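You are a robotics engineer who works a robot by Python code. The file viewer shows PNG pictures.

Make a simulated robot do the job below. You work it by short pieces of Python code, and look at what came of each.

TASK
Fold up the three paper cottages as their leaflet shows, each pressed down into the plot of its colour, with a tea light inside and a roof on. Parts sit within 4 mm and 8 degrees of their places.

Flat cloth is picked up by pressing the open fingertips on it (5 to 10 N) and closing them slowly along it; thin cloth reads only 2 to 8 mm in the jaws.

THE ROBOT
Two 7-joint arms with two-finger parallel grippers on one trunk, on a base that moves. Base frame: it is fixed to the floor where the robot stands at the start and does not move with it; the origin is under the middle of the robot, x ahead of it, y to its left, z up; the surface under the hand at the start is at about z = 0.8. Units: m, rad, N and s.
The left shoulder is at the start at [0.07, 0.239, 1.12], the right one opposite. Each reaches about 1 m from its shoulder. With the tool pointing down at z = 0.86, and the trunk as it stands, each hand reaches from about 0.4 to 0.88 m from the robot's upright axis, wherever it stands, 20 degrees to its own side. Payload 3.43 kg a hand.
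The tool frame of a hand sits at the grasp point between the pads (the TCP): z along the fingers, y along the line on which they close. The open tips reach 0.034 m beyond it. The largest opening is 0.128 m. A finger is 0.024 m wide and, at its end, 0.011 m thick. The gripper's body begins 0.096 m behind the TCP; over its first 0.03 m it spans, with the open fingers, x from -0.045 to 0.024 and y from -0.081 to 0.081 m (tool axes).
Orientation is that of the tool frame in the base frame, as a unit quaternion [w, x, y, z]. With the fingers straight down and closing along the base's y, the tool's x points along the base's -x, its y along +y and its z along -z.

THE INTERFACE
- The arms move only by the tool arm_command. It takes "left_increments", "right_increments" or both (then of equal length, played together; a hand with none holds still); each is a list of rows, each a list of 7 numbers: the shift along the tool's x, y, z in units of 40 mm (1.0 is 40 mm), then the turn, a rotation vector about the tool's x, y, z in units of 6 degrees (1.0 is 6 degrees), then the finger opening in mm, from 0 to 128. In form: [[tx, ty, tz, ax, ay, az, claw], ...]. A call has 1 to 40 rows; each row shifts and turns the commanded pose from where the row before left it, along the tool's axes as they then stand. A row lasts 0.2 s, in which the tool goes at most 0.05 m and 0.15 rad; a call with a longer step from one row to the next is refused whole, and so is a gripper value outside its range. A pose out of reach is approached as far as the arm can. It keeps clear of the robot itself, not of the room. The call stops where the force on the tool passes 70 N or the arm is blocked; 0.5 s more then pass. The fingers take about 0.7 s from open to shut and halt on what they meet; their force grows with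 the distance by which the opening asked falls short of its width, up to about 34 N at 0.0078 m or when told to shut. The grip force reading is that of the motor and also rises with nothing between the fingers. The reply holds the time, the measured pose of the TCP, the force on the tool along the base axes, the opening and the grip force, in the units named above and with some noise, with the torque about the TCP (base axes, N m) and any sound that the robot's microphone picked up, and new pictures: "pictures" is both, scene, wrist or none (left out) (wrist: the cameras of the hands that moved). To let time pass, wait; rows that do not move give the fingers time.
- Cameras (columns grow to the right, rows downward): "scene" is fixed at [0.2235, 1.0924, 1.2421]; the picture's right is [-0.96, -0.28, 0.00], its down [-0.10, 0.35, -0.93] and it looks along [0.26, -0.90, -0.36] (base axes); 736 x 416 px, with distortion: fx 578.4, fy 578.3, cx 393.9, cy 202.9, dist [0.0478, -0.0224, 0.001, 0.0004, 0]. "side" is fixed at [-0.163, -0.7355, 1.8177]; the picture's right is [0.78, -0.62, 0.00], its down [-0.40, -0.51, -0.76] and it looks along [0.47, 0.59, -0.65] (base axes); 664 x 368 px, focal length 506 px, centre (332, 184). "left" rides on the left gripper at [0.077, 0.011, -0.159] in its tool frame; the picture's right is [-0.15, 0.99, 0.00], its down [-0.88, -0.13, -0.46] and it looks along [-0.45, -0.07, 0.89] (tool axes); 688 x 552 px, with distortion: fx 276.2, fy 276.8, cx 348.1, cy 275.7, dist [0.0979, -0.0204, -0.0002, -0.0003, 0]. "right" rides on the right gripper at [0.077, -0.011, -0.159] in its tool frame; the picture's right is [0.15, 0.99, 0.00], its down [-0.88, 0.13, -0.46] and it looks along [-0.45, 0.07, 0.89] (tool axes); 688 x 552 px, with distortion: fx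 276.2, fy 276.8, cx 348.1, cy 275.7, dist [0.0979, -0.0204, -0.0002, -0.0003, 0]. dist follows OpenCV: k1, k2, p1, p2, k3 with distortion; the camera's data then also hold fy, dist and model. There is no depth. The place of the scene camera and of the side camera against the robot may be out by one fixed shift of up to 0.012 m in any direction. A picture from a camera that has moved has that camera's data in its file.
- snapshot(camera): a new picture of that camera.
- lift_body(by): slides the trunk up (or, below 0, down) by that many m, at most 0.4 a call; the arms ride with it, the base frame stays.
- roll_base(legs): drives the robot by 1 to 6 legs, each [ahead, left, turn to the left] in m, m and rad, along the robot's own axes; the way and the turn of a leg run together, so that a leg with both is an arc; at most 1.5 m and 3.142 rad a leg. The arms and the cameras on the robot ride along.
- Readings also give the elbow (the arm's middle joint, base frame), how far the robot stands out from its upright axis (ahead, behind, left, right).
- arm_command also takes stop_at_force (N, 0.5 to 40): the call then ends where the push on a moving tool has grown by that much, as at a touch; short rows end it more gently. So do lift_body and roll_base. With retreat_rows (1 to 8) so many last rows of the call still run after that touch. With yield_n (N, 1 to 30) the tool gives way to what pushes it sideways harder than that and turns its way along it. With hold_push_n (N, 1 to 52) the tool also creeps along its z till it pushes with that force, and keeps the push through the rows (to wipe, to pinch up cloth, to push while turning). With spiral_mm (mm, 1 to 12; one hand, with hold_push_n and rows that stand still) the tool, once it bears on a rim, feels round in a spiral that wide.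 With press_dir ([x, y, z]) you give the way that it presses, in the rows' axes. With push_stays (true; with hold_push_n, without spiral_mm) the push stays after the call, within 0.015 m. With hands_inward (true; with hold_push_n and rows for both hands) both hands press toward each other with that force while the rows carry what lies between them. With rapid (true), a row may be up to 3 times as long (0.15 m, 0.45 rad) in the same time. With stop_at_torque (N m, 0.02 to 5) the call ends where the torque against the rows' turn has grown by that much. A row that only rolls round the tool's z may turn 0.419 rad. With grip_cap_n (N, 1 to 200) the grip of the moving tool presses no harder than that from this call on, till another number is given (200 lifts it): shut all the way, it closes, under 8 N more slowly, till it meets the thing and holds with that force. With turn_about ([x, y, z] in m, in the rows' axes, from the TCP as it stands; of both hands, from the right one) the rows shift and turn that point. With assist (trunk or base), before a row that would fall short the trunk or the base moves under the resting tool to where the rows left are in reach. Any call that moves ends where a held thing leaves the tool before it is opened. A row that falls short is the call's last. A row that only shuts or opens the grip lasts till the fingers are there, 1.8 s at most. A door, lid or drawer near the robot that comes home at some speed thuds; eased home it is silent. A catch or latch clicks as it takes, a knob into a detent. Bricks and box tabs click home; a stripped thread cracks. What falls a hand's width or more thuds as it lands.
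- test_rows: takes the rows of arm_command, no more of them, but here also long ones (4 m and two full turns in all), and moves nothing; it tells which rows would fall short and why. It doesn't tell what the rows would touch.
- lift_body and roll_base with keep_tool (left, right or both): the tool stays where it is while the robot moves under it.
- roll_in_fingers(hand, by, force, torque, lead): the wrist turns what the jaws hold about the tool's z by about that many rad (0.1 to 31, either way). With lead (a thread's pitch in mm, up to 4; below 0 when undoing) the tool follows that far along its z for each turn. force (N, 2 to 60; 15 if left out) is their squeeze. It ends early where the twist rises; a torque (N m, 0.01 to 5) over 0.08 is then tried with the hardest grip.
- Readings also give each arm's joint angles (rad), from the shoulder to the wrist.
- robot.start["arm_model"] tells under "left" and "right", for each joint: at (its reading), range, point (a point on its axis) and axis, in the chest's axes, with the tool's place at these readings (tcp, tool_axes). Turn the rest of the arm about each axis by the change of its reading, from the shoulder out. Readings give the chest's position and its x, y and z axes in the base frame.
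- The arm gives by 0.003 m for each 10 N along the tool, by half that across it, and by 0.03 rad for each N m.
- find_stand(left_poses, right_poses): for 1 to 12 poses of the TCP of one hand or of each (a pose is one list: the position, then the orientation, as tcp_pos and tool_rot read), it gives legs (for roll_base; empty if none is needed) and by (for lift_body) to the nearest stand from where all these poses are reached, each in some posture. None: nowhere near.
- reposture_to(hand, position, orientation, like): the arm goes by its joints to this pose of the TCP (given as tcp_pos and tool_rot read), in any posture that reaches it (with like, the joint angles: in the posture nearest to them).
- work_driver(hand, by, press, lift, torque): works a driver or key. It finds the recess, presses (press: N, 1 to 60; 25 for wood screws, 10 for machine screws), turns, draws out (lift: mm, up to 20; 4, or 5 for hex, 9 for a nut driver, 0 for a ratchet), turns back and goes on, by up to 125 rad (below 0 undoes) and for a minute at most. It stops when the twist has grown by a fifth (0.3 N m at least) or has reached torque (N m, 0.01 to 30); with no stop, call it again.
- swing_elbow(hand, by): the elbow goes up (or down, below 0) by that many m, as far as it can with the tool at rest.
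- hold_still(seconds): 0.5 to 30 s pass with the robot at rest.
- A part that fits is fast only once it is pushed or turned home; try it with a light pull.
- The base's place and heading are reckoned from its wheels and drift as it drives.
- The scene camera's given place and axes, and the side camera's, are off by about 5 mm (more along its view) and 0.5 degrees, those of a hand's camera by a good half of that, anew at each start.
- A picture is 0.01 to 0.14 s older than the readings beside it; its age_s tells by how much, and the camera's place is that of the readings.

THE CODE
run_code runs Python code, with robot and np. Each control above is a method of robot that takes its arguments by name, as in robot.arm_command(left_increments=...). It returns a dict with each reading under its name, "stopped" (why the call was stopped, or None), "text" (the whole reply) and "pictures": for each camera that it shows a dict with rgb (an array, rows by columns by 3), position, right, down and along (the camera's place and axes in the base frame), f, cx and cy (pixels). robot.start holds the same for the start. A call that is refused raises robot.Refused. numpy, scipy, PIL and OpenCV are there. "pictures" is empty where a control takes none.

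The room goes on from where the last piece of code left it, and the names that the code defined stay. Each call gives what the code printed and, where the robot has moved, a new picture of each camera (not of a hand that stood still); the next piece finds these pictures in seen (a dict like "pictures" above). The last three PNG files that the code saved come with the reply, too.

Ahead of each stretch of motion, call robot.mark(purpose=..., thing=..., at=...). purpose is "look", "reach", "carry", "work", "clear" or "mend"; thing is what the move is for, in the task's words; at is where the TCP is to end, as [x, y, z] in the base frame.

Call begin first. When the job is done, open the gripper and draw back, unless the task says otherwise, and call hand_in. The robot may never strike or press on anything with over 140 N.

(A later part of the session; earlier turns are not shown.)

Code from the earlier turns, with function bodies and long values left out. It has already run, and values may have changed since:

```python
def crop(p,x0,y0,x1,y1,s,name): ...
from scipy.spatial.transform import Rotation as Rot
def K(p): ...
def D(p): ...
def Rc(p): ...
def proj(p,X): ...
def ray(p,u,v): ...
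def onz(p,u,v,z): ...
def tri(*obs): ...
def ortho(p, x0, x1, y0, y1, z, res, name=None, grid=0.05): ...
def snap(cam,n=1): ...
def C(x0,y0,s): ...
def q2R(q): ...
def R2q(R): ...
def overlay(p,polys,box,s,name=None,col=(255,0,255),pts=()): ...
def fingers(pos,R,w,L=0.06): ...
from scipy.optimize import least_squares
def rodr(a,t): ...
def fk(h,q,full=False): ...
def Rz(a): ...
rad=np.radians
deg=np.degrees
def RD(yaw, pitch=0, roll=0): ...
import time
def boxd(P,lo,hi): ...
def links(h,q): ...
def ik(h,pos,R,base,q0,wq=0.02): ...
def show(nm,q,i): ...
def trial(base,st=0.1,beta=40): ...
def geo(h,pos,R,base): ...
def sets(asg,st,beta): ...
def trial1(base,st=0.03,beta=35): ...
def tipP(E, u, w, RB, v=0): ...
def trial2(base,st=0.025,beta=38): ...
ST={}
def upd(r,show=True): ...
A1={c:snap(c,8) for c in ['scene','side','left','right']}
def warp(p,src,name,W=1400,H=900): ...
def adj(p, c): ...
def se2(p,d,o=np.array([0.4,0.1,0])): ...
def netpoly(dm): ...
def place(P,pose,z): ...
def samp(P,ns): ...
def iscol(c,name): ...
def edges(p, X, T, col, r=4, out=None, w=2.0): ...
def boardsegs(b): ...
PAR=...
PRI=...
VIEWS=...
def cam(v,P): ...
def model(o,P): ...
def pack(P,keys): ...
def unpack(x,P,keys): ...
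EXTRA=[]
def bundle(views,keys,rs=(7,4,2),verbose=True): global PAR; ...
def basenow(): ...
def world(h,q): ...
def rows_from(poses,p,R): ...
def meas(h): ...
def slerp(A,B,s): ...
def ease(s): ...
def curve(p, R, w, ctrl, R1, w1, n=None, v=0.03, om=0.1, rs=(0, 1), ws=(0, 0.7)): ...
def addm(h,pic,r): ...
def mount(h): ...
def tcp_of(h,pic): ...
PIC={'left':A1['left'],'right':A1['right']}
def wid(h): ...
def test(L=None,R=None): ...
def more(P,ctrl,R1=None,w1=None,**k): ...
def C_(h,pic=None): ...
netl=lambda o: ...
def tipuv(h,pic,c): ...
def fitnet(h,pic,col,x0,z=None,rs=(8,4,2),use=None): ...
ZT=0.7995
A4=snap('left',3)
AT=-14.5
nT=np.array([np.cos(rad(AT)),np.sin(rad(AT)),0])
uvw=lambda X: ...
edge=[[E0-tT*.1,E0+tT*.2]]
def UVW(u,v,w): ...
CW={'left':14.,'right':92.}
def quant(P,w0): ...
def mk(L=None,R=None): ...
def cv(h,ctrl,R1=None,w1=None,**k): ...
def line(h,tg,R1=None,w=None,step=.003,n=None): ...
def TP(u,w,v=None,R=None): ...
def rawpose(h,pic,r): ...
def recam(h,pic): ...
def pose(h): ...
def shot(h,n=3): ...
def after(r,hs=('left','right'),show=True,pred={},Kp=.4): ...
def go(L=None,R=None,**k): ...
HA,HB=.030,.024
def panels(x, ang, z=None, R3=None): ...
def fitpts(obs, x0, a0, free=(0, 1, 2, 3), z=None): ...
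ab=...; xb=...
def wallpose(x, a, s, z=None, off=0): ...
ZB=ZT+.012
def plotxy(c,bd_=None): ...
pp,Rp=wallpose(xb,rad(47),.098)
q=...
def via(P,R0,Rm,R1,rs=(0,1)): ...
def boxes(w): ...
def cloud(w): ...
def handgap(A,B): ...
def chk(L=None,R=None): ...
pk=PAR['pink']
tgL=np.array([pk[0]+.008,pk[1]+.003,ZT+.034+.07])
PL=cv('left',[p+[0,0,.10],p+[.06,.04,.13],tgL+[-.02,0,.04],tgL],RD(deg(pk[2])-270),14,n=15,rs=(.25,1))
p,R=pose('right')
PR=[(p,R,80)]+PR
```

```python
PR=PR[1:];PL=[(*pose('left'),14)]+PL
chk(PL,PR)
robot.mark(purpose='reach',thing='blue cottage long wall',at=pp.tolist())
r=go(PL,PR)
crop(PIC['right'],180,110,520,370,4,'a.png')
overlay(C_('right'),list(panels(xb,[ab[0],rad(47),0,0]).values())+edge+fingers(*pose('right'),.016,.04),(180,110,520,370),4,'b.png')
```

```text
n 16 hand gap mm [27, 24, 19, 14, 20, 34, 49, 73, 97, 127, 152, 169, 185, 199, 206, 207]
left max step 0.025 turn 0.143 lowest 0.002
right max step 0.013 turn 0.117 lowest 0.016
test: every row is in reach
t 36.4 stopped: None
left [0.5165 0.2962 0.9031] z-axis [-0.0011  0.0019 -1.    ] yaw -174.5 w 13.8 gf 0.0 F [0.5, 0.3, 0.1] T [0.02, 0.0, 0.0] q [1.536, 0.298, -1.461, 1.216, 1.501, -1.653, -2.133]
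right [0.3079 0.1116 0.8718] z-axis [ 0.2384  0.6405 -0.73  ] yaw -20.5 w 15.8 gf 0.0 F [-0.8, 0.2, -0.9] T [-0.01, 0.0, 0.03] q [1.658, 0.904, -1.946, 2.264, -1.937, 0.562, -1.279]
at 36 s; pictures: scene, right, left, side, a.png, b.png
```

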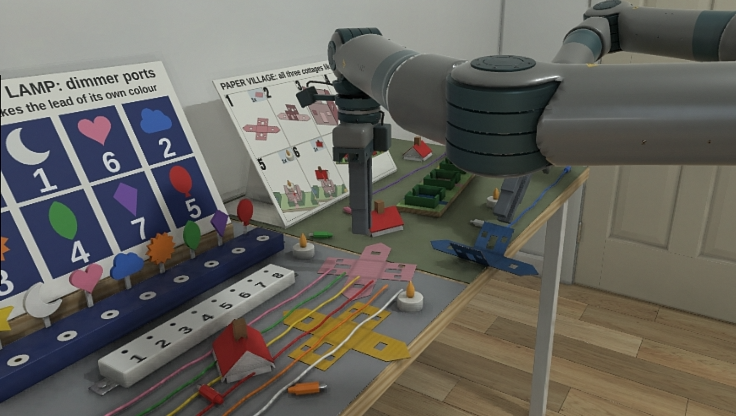

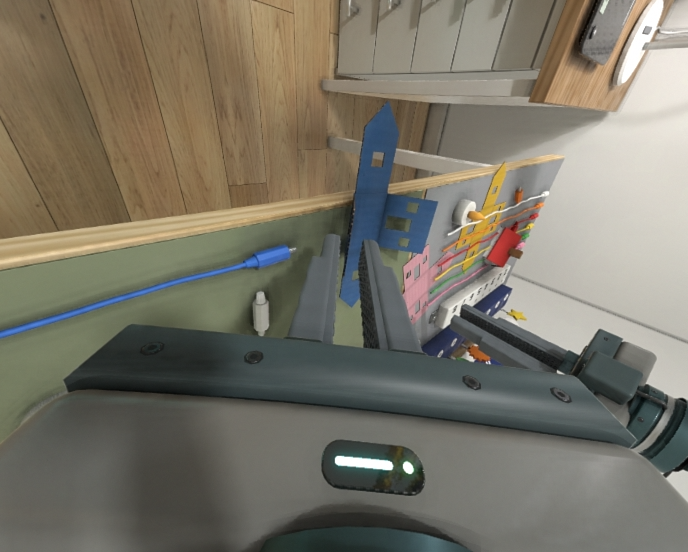

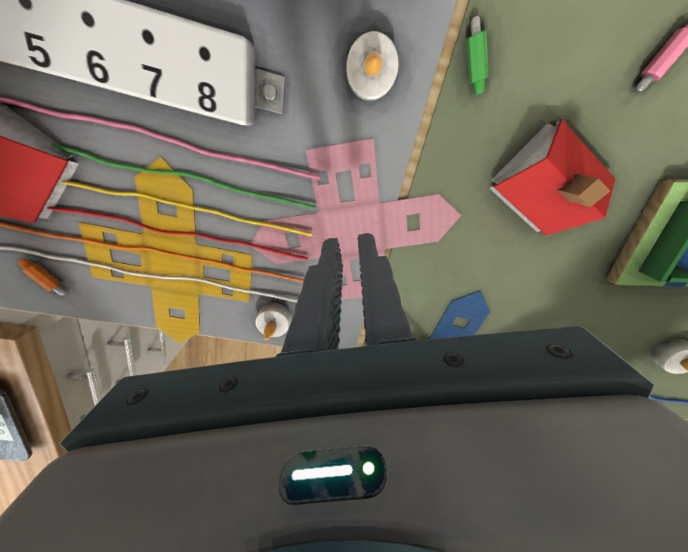

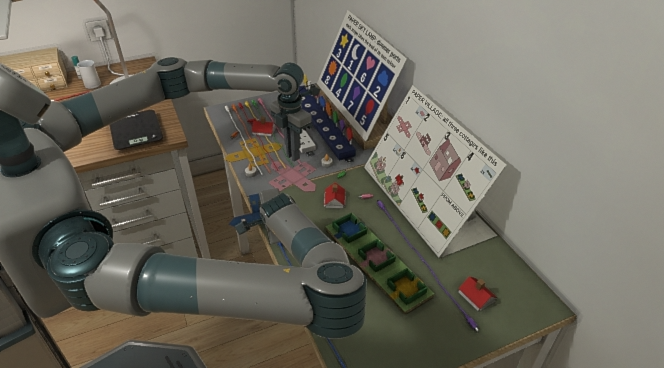

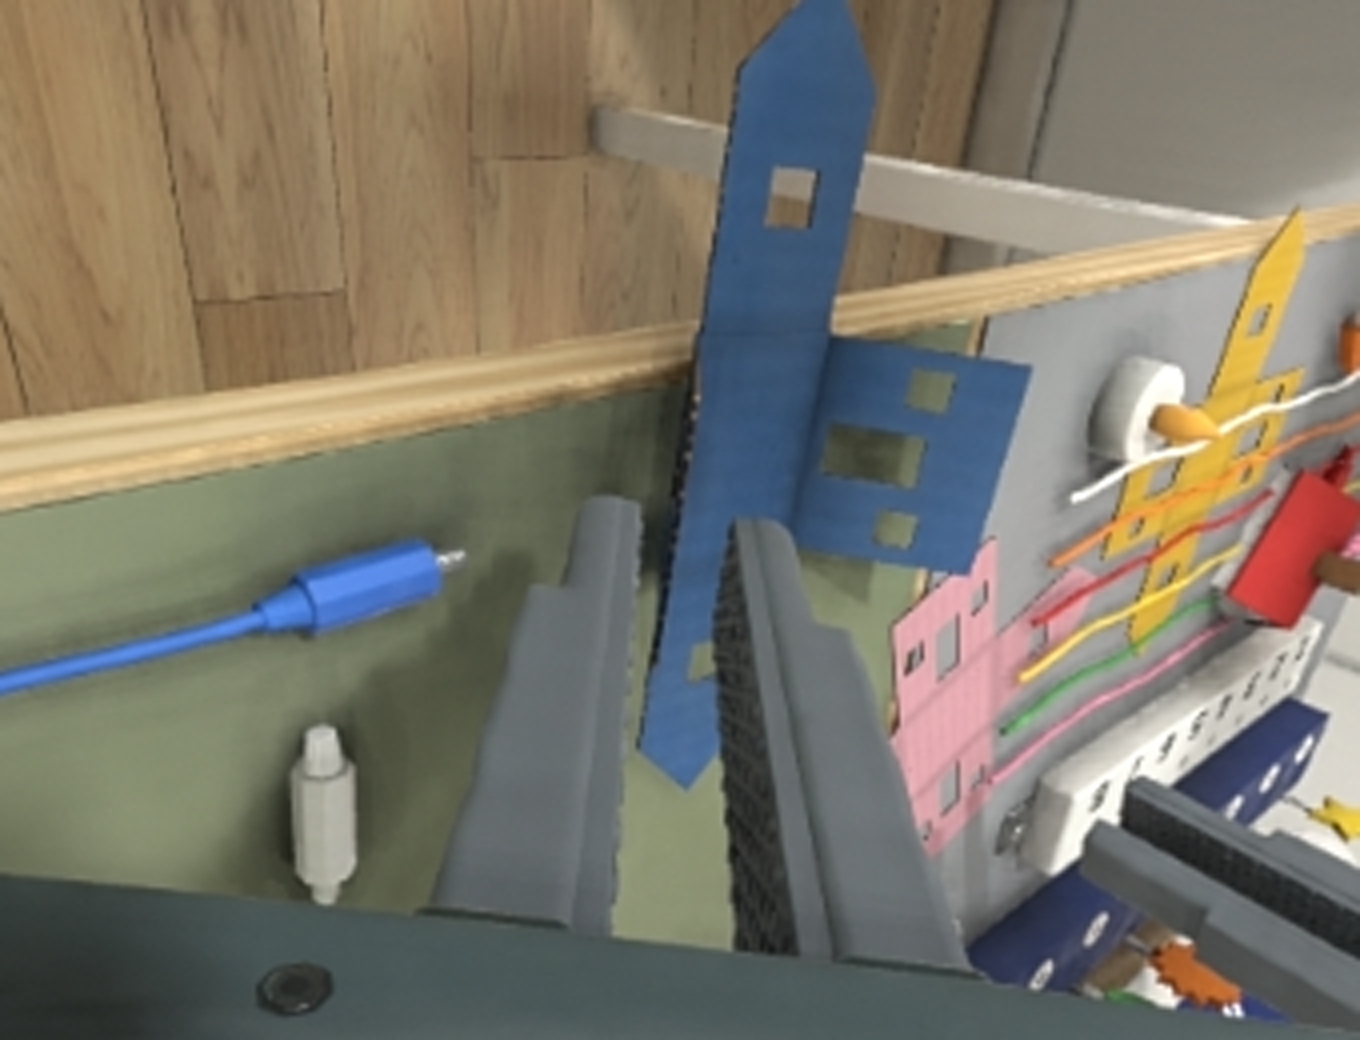

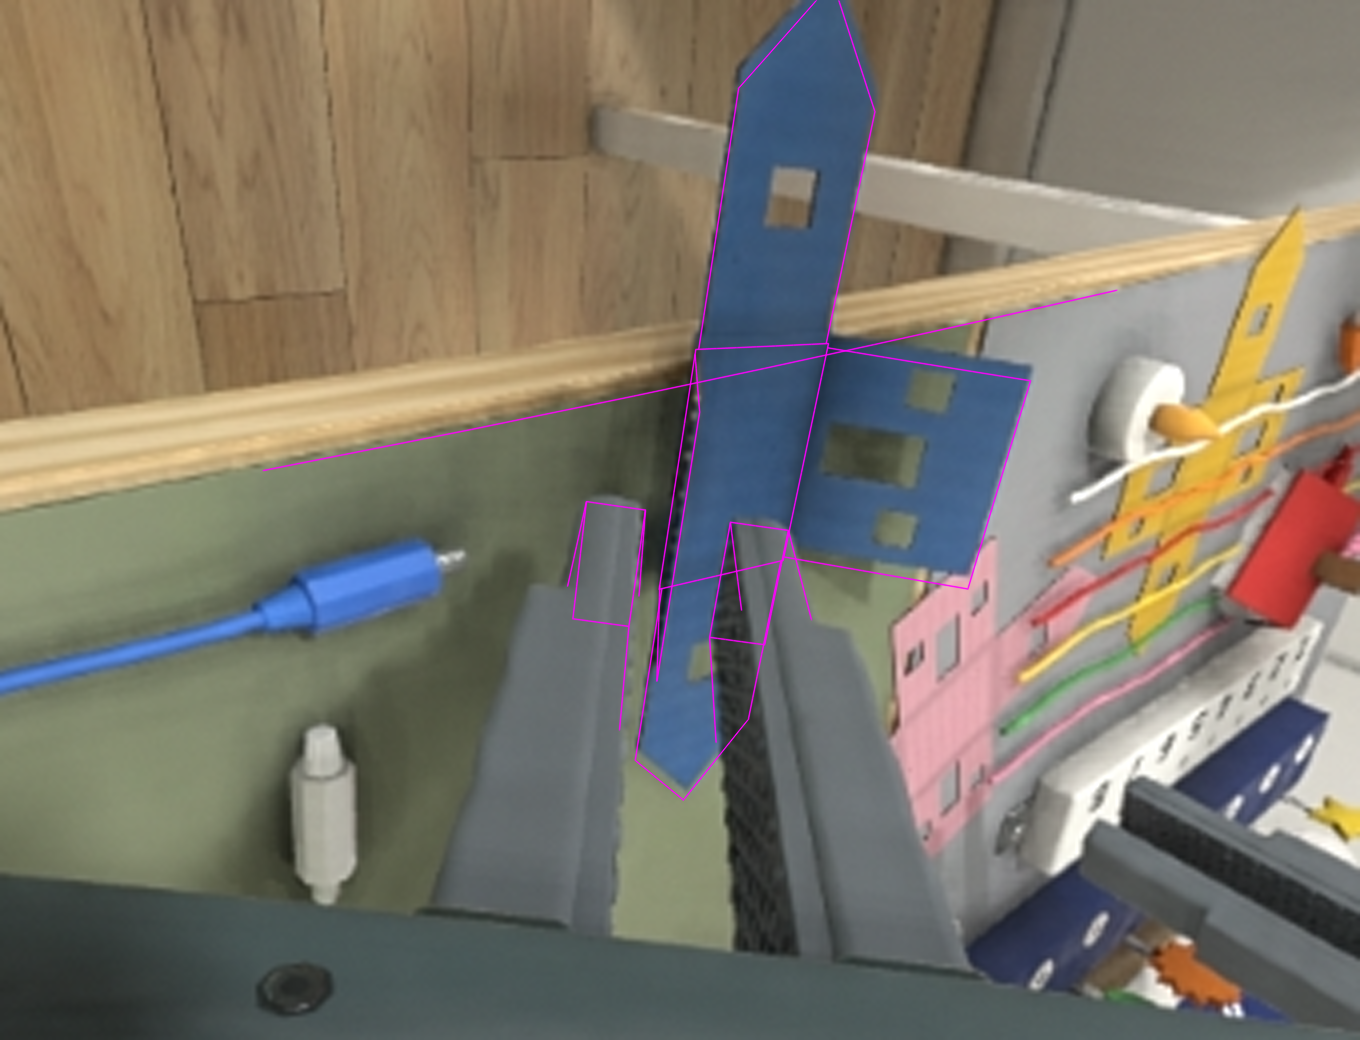

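```python
B1=dict(right=shot('right',4),left=shot('left',4))
xb2=xb+np.r_[-.0013*Rz(xb[2])[:2,0],0]
pg,Rg=wallpose(xb2,rad(47),.063)
robot.mark(purpose='reach',thing='blue cottage long wall',at=pg.tolist())
P=cv('right',[pg],Rg,10,n=4,ws=(.2,1));P=P+[(pg,Rg,0)]
r=go(R=P,grip_cap_n=14)
crop(PIC['right'],180,80,520,340,4,'a.png')
```

```text
t 38.0 stopped: None
  (left [0.5164 0.2964 0.903 ] F [0.1, -0.1, -0.3] )
right [0.3159 0.134  0.8464] z-axis [ 0.2375  0.6382 -0.7323] yaw -20.4 w 0.8 gf 6.4 F [-0.1, 1.3, 0.1] T [0.0, -0.05, 0.02] q [1.583, 0.834, -1.92, 2.22, -2.03, 0.574, -1.213]
at 38 s; pictures: scene, right, side, a.png
```

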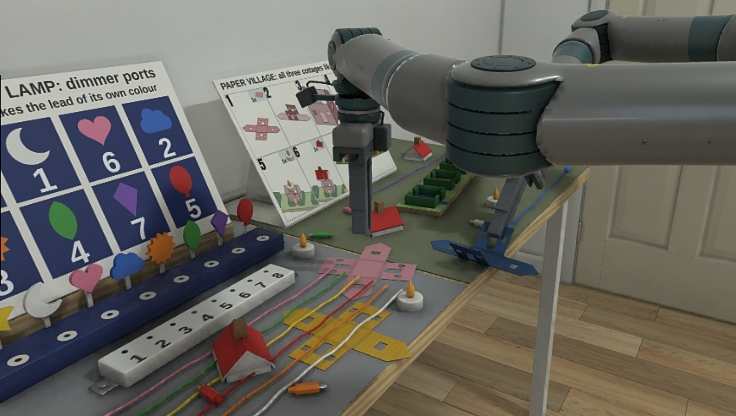

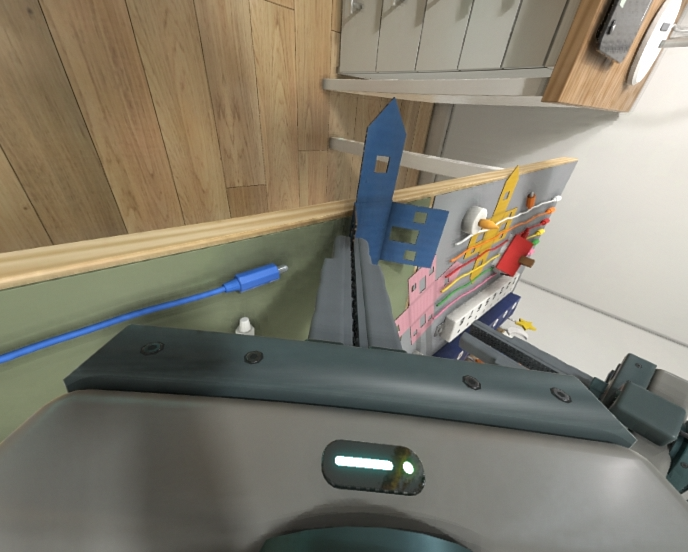

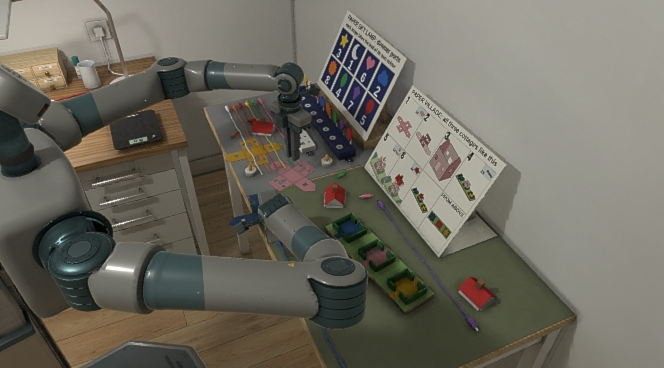

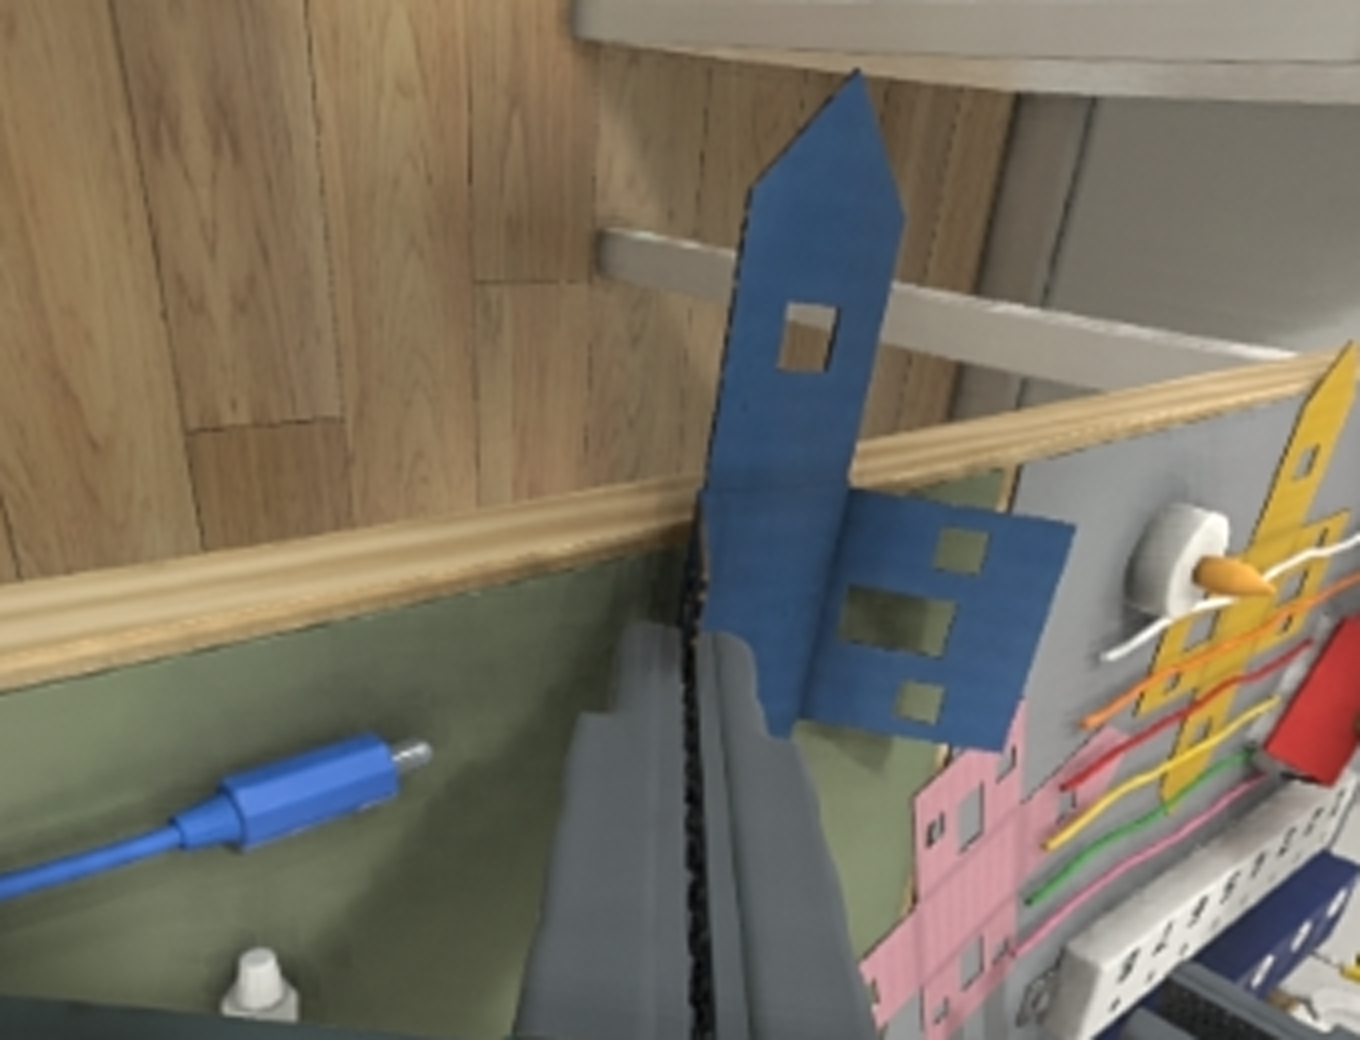

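```python
xp=plotxy('blue');print(xp,deg(xp[2]))
ph,Rh=wallpose(xp,rad(42),.063,ZB+.042)
p,R=pose('right')
PR=cv('right',[p+[0,0,.06],(p+ph)/2+[0,0,.06],ph+[0,0,.03],ph],Rh,0,n=15,rs=(.08,.95))
chk(R=PR)
robot.mark(purpose='carry',thing='blue cottage',at=ph.tolist())
r=go(R=PR)
B2=dict(right=shot('right',4),scene=snap('scene',4),side=snap('side',4),left=shot('left',3))
crop(B2['right'],180,60,520,350,4,'a.png');crop(B2['scene'],350,130,510,240,7,'b.png')
```

```text
[ 0.4857 -0.0114 -1.6518] -94.64150186352848
n 15 hand gap mm [189, 188, 190, 192, 194, 189, 187, 186, 189, 197, 207, 210, 202, 197, 197]
right max step 0.019 turn 0.132 lowest 0.016
test: every row is in reach
t 41.5 stopped: None
  (left [0.5163 0.2965 0.9029] F [0.1, 0.2, 0.4] )
right [ 0.4148 -0.0053  0.8958] z-axis [ 0.7404 -0.0606 -0.6694] yaw -94.7 w 0.5 gf 34.0 F [0.2, 0.0, -0.6] T [0.0, 0.0, 0.01] q [1.492, 0.817, -1.679, 2.302, -2.564, 1.518, 0.072]
at 42 s; pictures: scene, right, side, a.png, b.png
```

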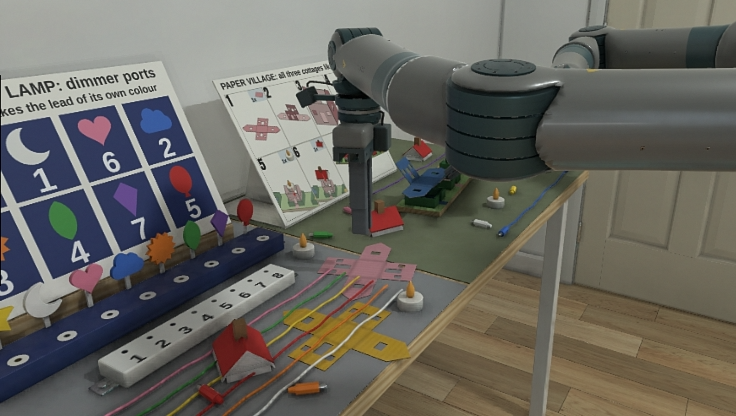

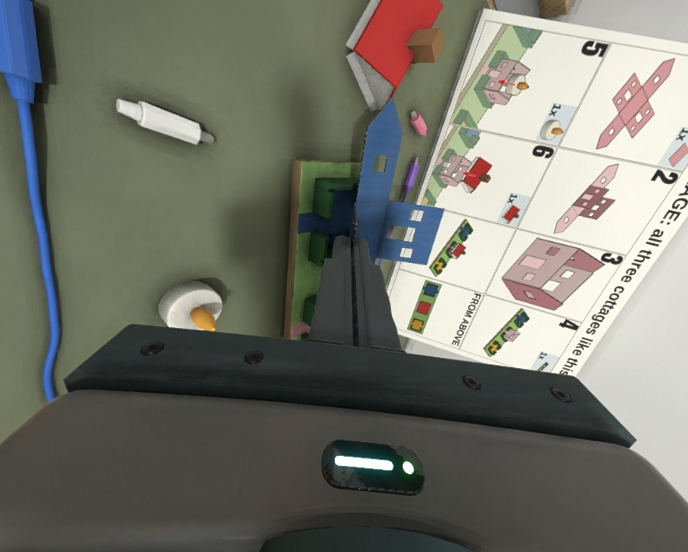

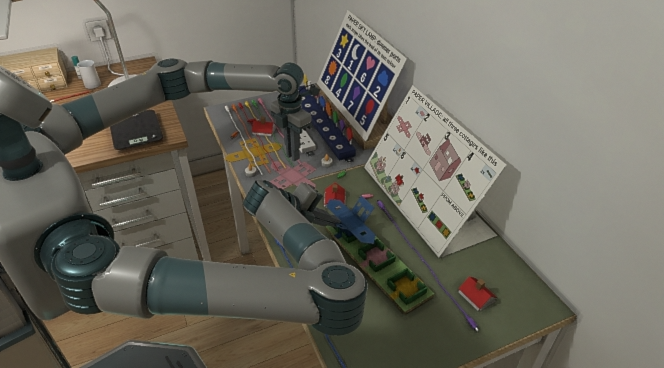

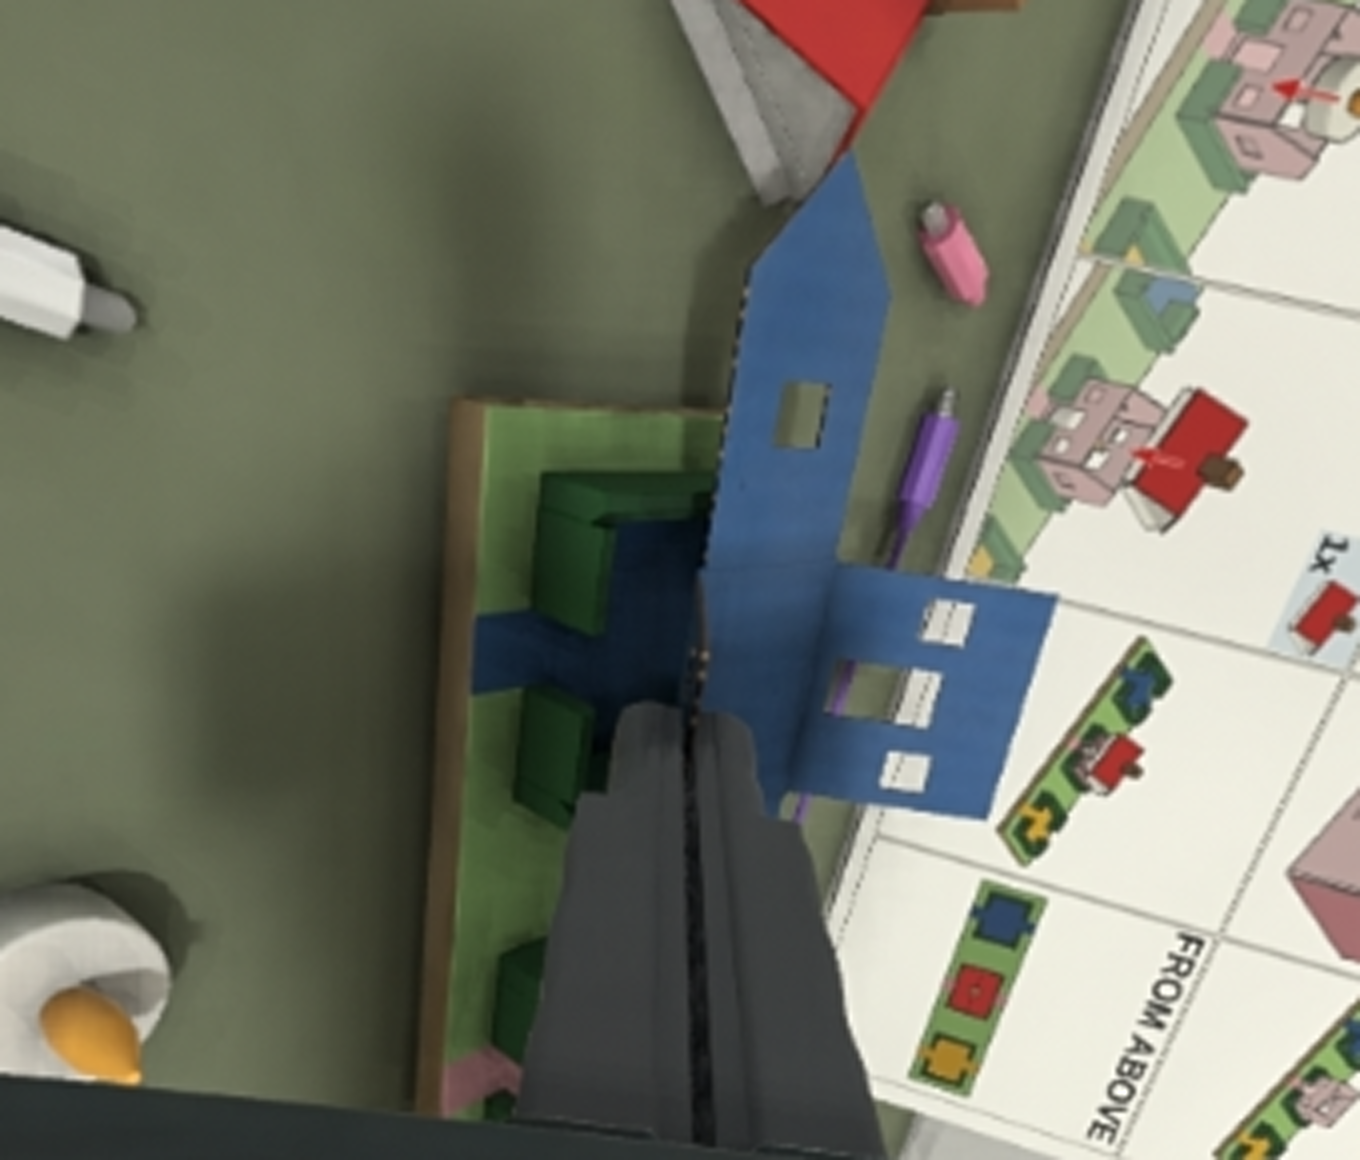

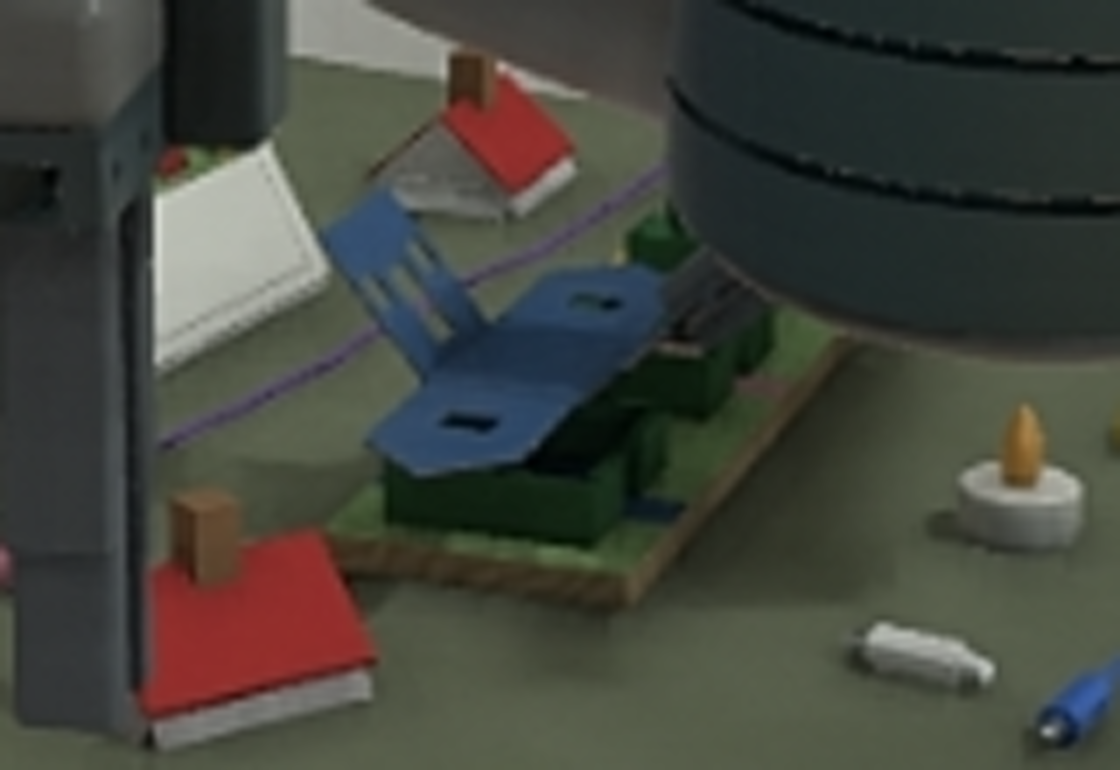

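```python
def adjv(p,c):
    # nuisance: small turn about the TCP-ish point and shift, in base axes
    q=dict(p);R=Rot.from_rotvec(c[:3]).as_matrix();o=np.array(p['position'])+np.array(p['along'])*.17
    q['position']=R@(np.array(p['position'])-o)+o+c[3:]
    for k in('right','down','along'): q[k]=R@np.array(p[k])
    return q
def bundle2(views,keys,rs=(4,2),nfev=12):
    global PAR
    for i,v in enumerate(views):
        if v[0] in('cR','cL'): PAR.setdefault('n%d'%i,np.zeros(6));PRI['n%d'%i]=np.r_[[.002]*3,[.0008]*3]
    nk=['n%d'%i for i,v in enumerate(views) if v[0] in('cR','cL')];K_=keys+nk
    def cm(i,P):
        v=views[i];p=cam(v,P);return adjv(p,P['n%d'%i]) if v[0] in('cR','cL') else p
    for r in rs:
        obs=[]
        for i,v in enumerate(views):
            p=cm(i,PAR)
            for o in v[3]:
                for j,(c,oc,X,T) in enumerate(model(o,PAR)):
                    e=edges(p,X,T,c,r,oc)
                    if len(e[0]): obs.append((i,o,j,e))
        grp={i:[ob for ob in obs if ob[0]==i] for i in range(len(views))}
        UV={i:np.concatenate([ob[3][1] for ob in g]) for i,g in grp.items() if g};NN={i:np.concatenate([ob[3][2] for ob in g]) for i,g in grp.items() if g}
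        def res(x,split=False):
            P=unpack(x,PAR,K_);M={o:model(o,P) for o in {ob[1] for ob in obs}};out=[]
            for i in UV:
                X=np.concatenate([M[o][j][2][e[0]] for _,o,j,e in grp[i]]);out.append(((proj(cm(i,P),X)-UV[i])*NN[i]).sum(1)/.5)
            if split:return out
            out=[np.sign(a)*np.sqrt(np.log1p(a*a)) for a in out]
            out+=[P[k]/PRI[k] for k in K_ if k in PRI]+[np.atleast_1d(f(P)) for f in EXTRA]
            return np.concatenate(out)
        x0=pack(PAR,K_);m=len(res(x0));Sp=np.zeros((m,len(x0)),bool);ng=len(pack(PAR,keys));Sp[:,:ng]=True
        row=0
        for i in UV:
            if 'n%d'%i in nk: c=ng+6*nk.index('n%d'%i);Sp[row:row+len(UV[i]),c:c+6]=True
            row+=len(UV[i])
        row+=sum(len(PAR[k]) for k in keys if k in PRI)
        for j in range(6*len(nk)): Sp[row+j,ng+j]=True
        def jac(x):
            f0=res(x);J=np.zeros((m,len(x)))
            for j in range(ng): y=x.copy();y[j]+=1e-6;J[:,j]=(res(y)-f0)/1e-6
            for j in range(6):
                y=x.copy();y[ng+j::6]+=1e-6;d=(res(y)-f0)/1e-6;J[:,ng+j::6]=d[:,None]*Sp[:,ng+j::6]
            return J
        sol=least_squares(res,x0,jac,x_scale=.001,max_nfev=nfev);rr=res(sol.x,True);PAR=unpack(sol.x,PAR,K_)
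    for i,a in zip(UV,rr): print(i,views[i][0],len(a),'med px %.2f'%np.median(np.abs(a*.5)),PAR.get('n%d'%i,np.zeros(0))*1000)
    SD=unpack(np.sqrt(np.diag(np.linalg.pinv(sol.jac.T@sol.jac))),PAR,K_)
    for k in keys: print(k,PAR[k],'+-',SD[k])
GK=['cR','cL','cS','cD','d0','zt','hb','dm','bd','blue','pink','yellow','board']
VIEWS+=[('cL',A4,None,['blue','pink']),('cL',B1['left'],None,['pink','yellow','board']),('cR',B1['right'],None,['pink','yellow']),('cR',B2['right'],None,['board'])]
EXTRA.append(lambda P:(P['zt']-.8005)/.001)
t=time.time();bundle2(VIEWS,GK,(5,3,2));print(time.time()-t)
```

```text
0 cR 270 med px 0.16 [-1.2429  0.9024  1.7357 -0.5033 -0.0212 -0.0776]
1 cL 210 med px 0.15 [ 0.5739 -1.7327  0.0668  0.5522 -0.0231  0.2979]
2 cR 188 med px 0.13 [-0.4651  0.1657  1.0354  0.5919 -0.4068 -0.0799]
3 cL 119 med px 0.25 [ 0.3857  1.2157  0.8084 -0.0829  0.3609  0.1489]
4 cS 219 med px 0.19 []
5 cD 97 med px 0.13 []
6 cD 162 med px 0.14 []
7 cL 124 med px 0.09 [ 0.1654 -0.8592  1.6258  0.1684 -0.0561  0.3103]
8 cL 84 med px 0.12 [ 0.757  -0.3472 -0.949   0.5682  1.2775  0.5029]
9 cL 82 med px 0.14 [ 0.6294 -0.3007 -0.8848 -0.6551 -0.3528  0.0771]
10 cL 119 med px 0.14 [ 2.8714  2.0194 -0.7294 -0.6766  0.0542 -1.1956]
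11 cR 84 med px 0.20 [ 2.1741 -0.0432 -2.2042  0.2746 -0.6508  0.1318]
12 cR 26 med px 0.19 [ 0.0371  0.0581 -0.5322 -0.1771  0.0351 -0.0876]
cR [-0.0007  0.0026 -0.0004 -0.0018 -0.0005 -0.0025] +- [0.0017 0.0015 0.0016 0.0004 0.0005 0.0009]
cL [-0.0041 -0.0037 -0.001  -0.0011 -0.0002  0.    ] +- [0.0014 0.0012 0.0015 0.0004 0.0004 0.0007]
cS [ 0.0094 -0.0087 -0.0048 -0.0015  0.0072  0.0093] +- [0.0013 0.0018 0.0016 0.0018 0.0014 0.0018]
cD [-0.0044  0.0007  0.0015  0.0061 -0.0017  0.0021] +- [0.002  0.0025 0.0021 0.0038 0.0031 0.0032]
d0 [ 0.0019 -0.0017  0.001 ] +- [0.0008 0.0007 0.0016]
zt [0.8007] +- [0.0006]
hb [0.0122] +- [0.0003]
dm [0.1029 0.0818 0.0229 0.0758 0.0288] +- [0.0002 0.0002 0.     0.0001 0.0001]
bd [0.1699 0.0474 0.009  0.1195] +- [0.0003 0.0001 0.0001 0.0003]
blue [0.4118 0.181  0.0576] +- [0.0004 0.0004 0.0017]
pink [0.5082 0.2951 1.6715] +- [0.0004 0.0004 0.0016]
yellow [ 0.4794  0.4779 -0.2538] +- [0.0006 0.0005 0.0019]
board [ 0.4768 -0.1264  1.4913] +- [0.0007 0.0006 0.0018]
30.717549085617065
at 42 s; pictures: none, as the robot has not moved
```

```python
ZT=.8005;ZB=ZT+.012
def hedges(c,ia=.0315,ib=.0255,th=.007,H=.022,ch=.003,cz=.006,gap=.009,x=None):
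    x=plotxy(c) if x is None else x;out=[]
    rect=lambda a,b,z:np.array([[a,b,z],[-a,b,z],[-a,-b,z],[a,-b,z],[a,b,z]])
    for r_ in(rect(ia,ib,0),rect(ia+ch,ib+ch,H),rect(ia+th,ib+th,H),rect(ia+th,ib+th,0)): out.append(place(r_,x,ZB))
    return out
def boardl():
    L,W=PAR['bd'][:2];return [place(np.array([[L,W],[-L,W],[-L,-W],[L,-W],[L,W]]),PAR['board'],ZB)]
def vcam(i): 
    v=VIEWS[i];p=cam(v,PAR);return adjv(p,PAR['n%d'%i]) if 'n%d'%i in PAR else p
def fit6(obs,x0,z0,a0,free,prior=None):
    def mod(y):
        a=np.array(a0,float);a[list(free)]=y[6:];R3=Rz(y[2])@Rot.from_rotvec([y[4],y[5],0]).as_matrix();return panels(y[:3],a,y[3],R3),a
    def f(y):
        Pn,a=mod(y);o=[(proj(c,Pn[k][i])-uv) for c,k,i,uv in obs]
        if prior: o.append(prior(y,a))
        return np.concatenate(o)
    s=least_squares(f,np.r_[x0,z0,0,0,np.array(a0,float)[list(free)]],x_scale=.01);y=s.x;Pn,a=mod(y)
    print('xy',y[:2],'yaw %.1f'%deg(y[2]),'z-ZB %.4f'%(y[3]-ZB),'roll %.1f pitch %.1f'%(deg(y[4]),deg(y[5])),'walls',np.round(deg(a),1),'res',np.round(s.fun,1));return y,a,Pn
cR12=vcam(12);cS=C_('scene',B2['scene']);cr=C(180,60,4);cs=C(350,130,7)
obs=[(cR12,'G-',2,cr(851,149)),(cR12,'G-',1,cr(750,268)),(cR12,'G-',3,cr(890,297)),(cR12,'W+',1,cr(1058,596)),(cR12,'W+',2,cr(988,820)),(cR12,'W+',0,cr(838,563)),(cR12,'F',2,cr(701,569)),
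 (cS,'G-',2,cs(413,473)),(cS,'G-',3,cs(367,440)),(cS,'G-',1,cs(520,460)),(cS,'W+',1,cs(323,232)),(cS,'W+',2,cs(385,186)),(cS,'G+',3,cs(550,271)),(cS,'G+',2,cs(640,264))]
y,a,Pn=fit6(obs,xp,ZB+.042,[rad(49),rad(47),-.04,-.04],(0,2,3));print(plotxy('blue'),deg(plotxy('blue')[2]))
overlay(cR12,list(Pn.values())+hedges('blue')+boardl(),(260,120,460,330),6,'a.png')
overlay(C_('scene',A1['scene']),hedges('blue')+hedges('yellow')+boardl(),(385,145,495,225),12,'b.png')
overlay(vcam(0),hedges('blue')+hedges('pink')+hedges('yellow')+boardl(),(135,120,390,260),6,'c.png')
```

```text
xy [ 0.4856 -0.0099] yaw -94.8 z-ZB 0.0416 roll 0.8 pitch -0.1 walls [48.6 47.   0.1 -0.4] res [ 0.  -0.6  0.1  0.3  0.1 -0.1  0.3  0.  -0.1  0.6 -0.3  0.  -0.1  0.4  0.3  0.3 -0.5 -0.2  0.   0.3 -0.9  0.6  0.3 -0.3 -0.1  0.2 -0.  -0.2]
[ 0.4863 -0.0068 -1.6503] -94.5529477152096
at 42 s; pictures: a.png, b.png, c.png
```

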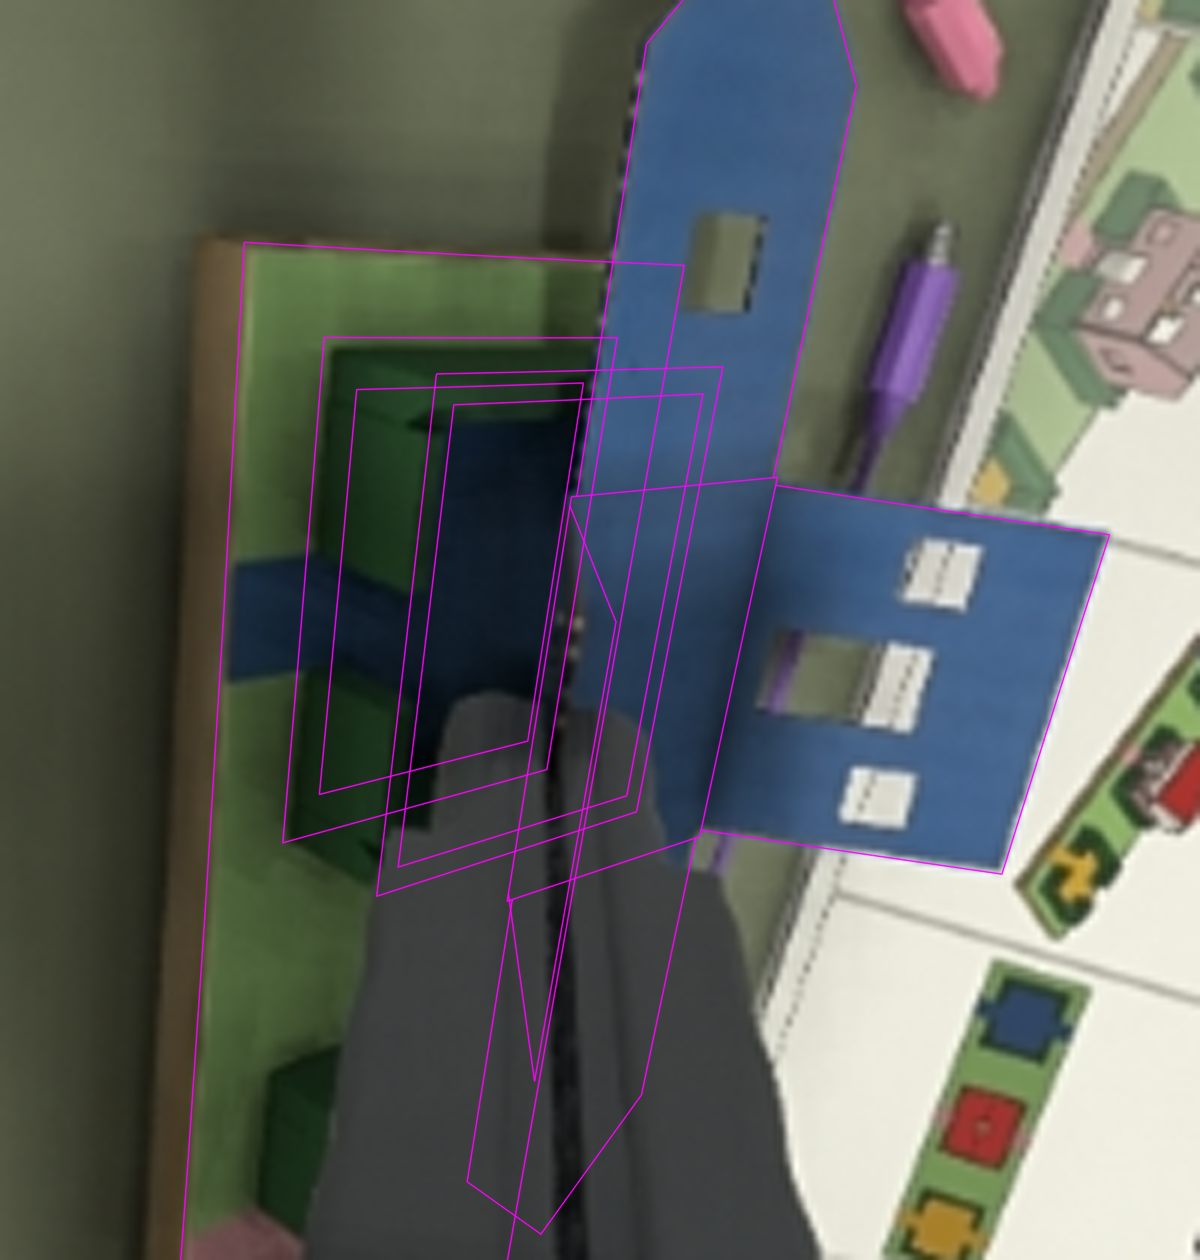

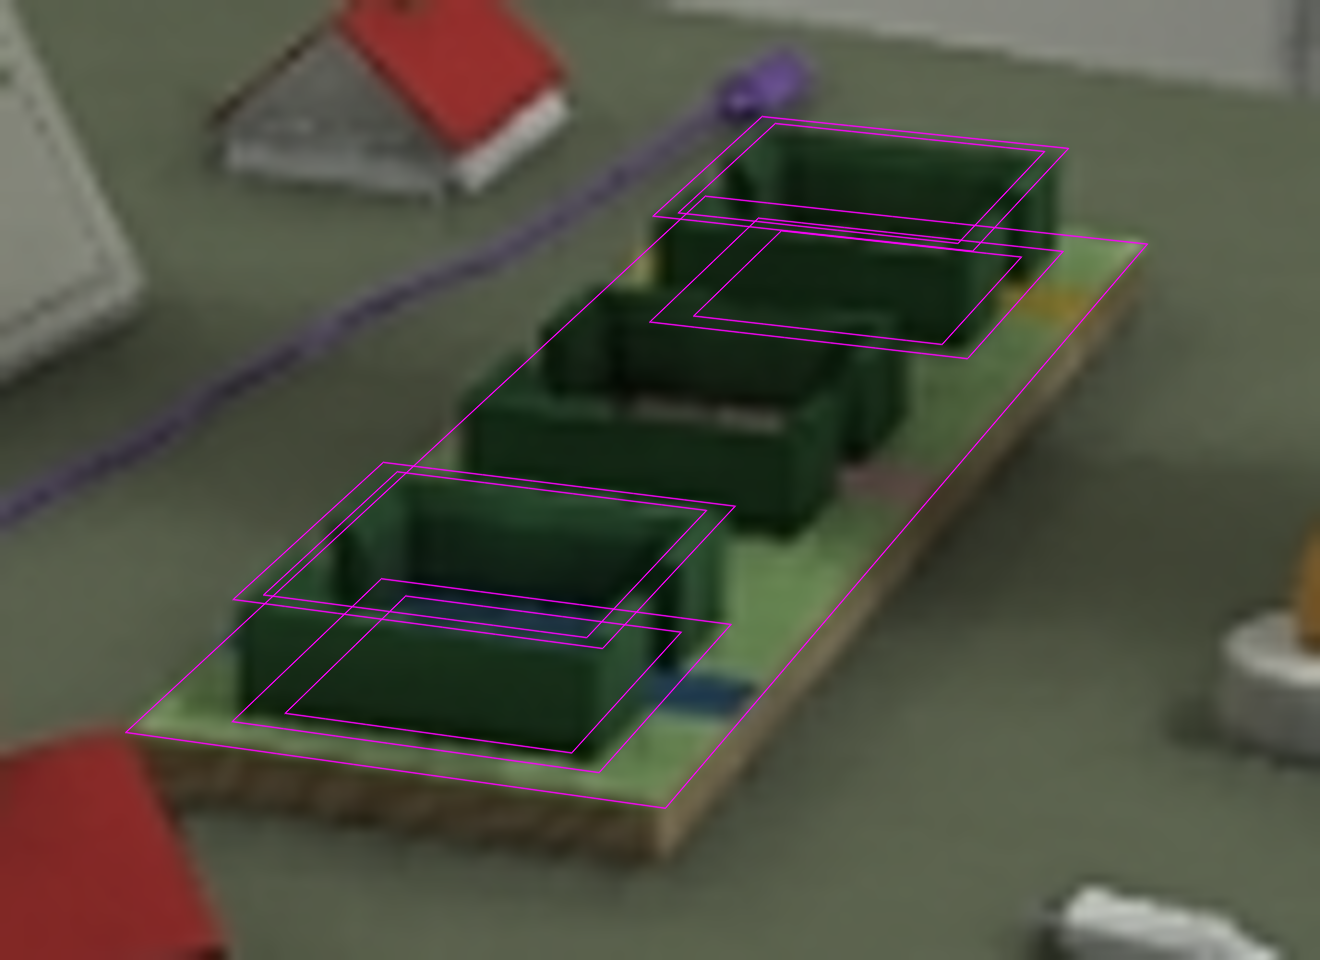

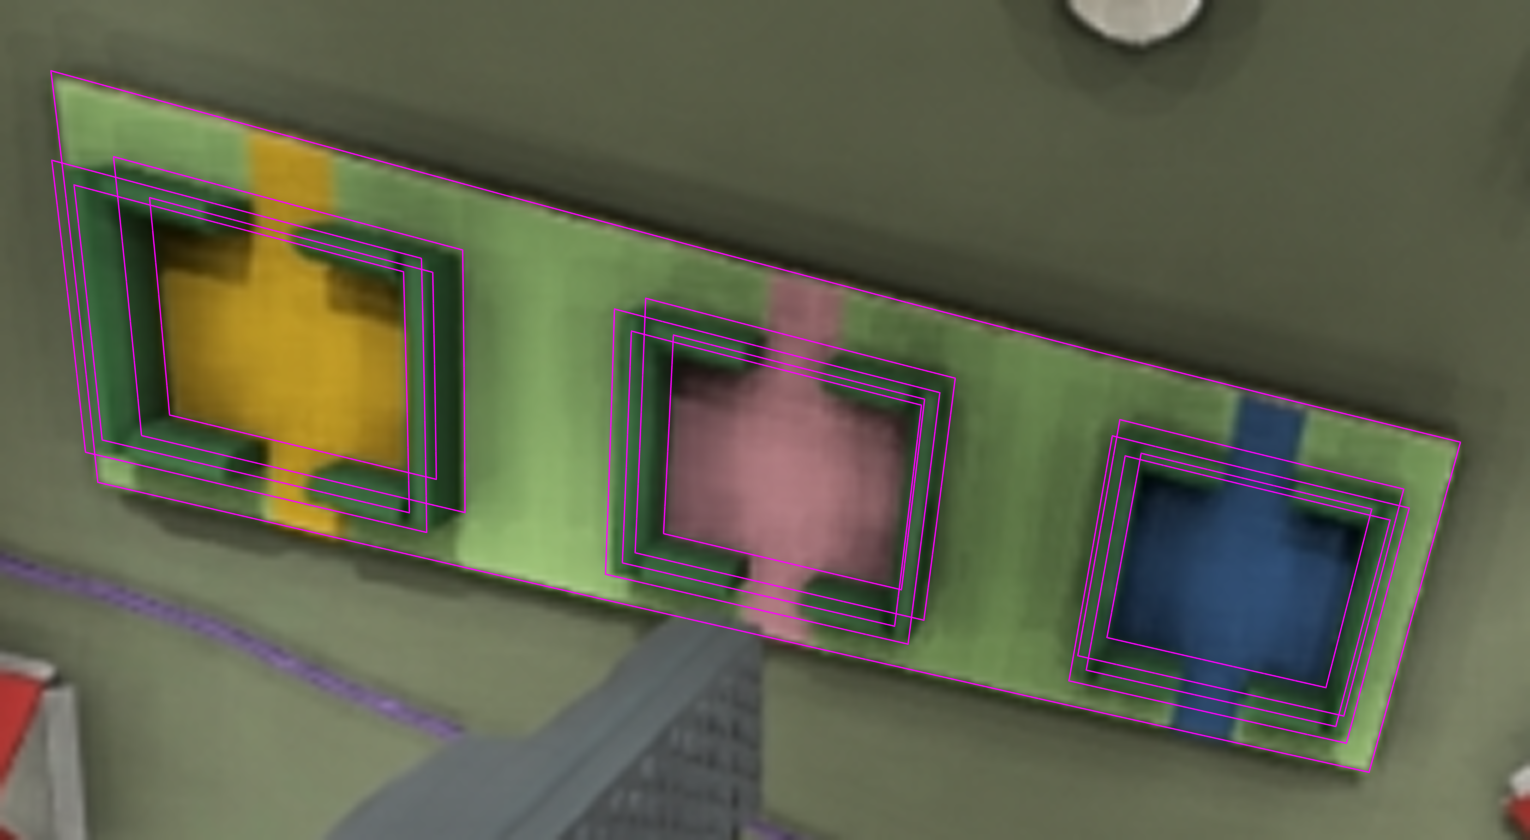

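```python
xt=plotxy('blue');p,R=pose('right')
# net frame as measured -> net frame as wanted, applied to the hand
def regoal(y,xt,zt,da=0):
    p,R=pose('right');Rd=Rz(xt[2]-y[2]);c0=np.array([y[0],y[1],y[3]]);c1=np.array([xt[0],xt[1],zt])
    p1=c1+Rd@(p-c0);R1=Rd@R;cr_=c1+Rz(xt[2])@[0,-HB,0];Ra=rodr(Rz(xt[2])@[-1,0,0],da)
    return cr_+Ra@(p1-cr_),Ra@R1
p1,R1=regoal(y,xt,ZB+.021,rad(3));print(R1[:,2])
robot.mark(purpose='carry',thing='blue cottage',at=p1.tolist())
r=go(R=cv('right',[p1+[0,0,.01],p1],R1,0,n=5))
p,R=pose('right');pv=np.array([xt[0],xt[1],ZB+.021+.034+.03]);RV=RD(deg(xt[2]))
P=[(p,R,14)]+curve(p,R,14,[p-R[:,2]*.045,pv+[-.05,0,.055],pv+[0,0,.04],pv],RV,0,n=13,rs=(.15,.9),ws=(.4,.7))
for k,(a,B,w) in enumerate(P): print(k,np.round((a+B@[0,0,.034]-[xt[0],xt[1],ZB+.021])@Rz(xt[2])*1000),round(w))
chk(R=P)
crop(PIC['right'],220,80,480,350,4,'a.png');crop(snap('scene',3),350,130,510,240,7,'b.png')
```

```text
[ 0.7048 -0.0545 -0.7074]
t 42.9 stopped: None
  (left [0.5163 0.2966 0.9028] F [-0.5, 0.4, -0.2] )
right [ 0.4176 -0.0021  0.8775] z-axis [ 0.7052 -0.0546 -0.7069] yaw -94.6 w 0.5 gf 34.2 F [-0.4, 0.2, 0.1] T [0.01, -0.03, -0.01] q [1.473, 0.805, -1.679, 2.264, -2.534, 1.492, 0.056]
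0 [  1. -45.  20.] 14
1 [  1. -48.  24.] 14
2 [  1. -52.  31.] 14
3 [  1. -54.  40.] 14
4 [  1. -54.  49.] 14
5 [  2. -48.  58.] 14
6 [  2. -40.  63.] 12
7 [  2. -30.  66.] 7
8 [  1. -19.  65.] 2
9 [  1. -11.  60.] 0
10 [ 0. -5. 52.] 0
11 [ 0. -2. 43.] 0
12 [ 0. -0. 35.] 0
13 [-0. -0. 30.] 0
n 14 hand gap mm [190, 192, 194, 193, 183, 168, 152, 139, 130, 126, 125, 123, 121, 121]
right max step 0.014 turn 0.107 lowest 0.035
test: every row is in reach
at 43 s; pictures: scene, right, side, a.png, b.png
```

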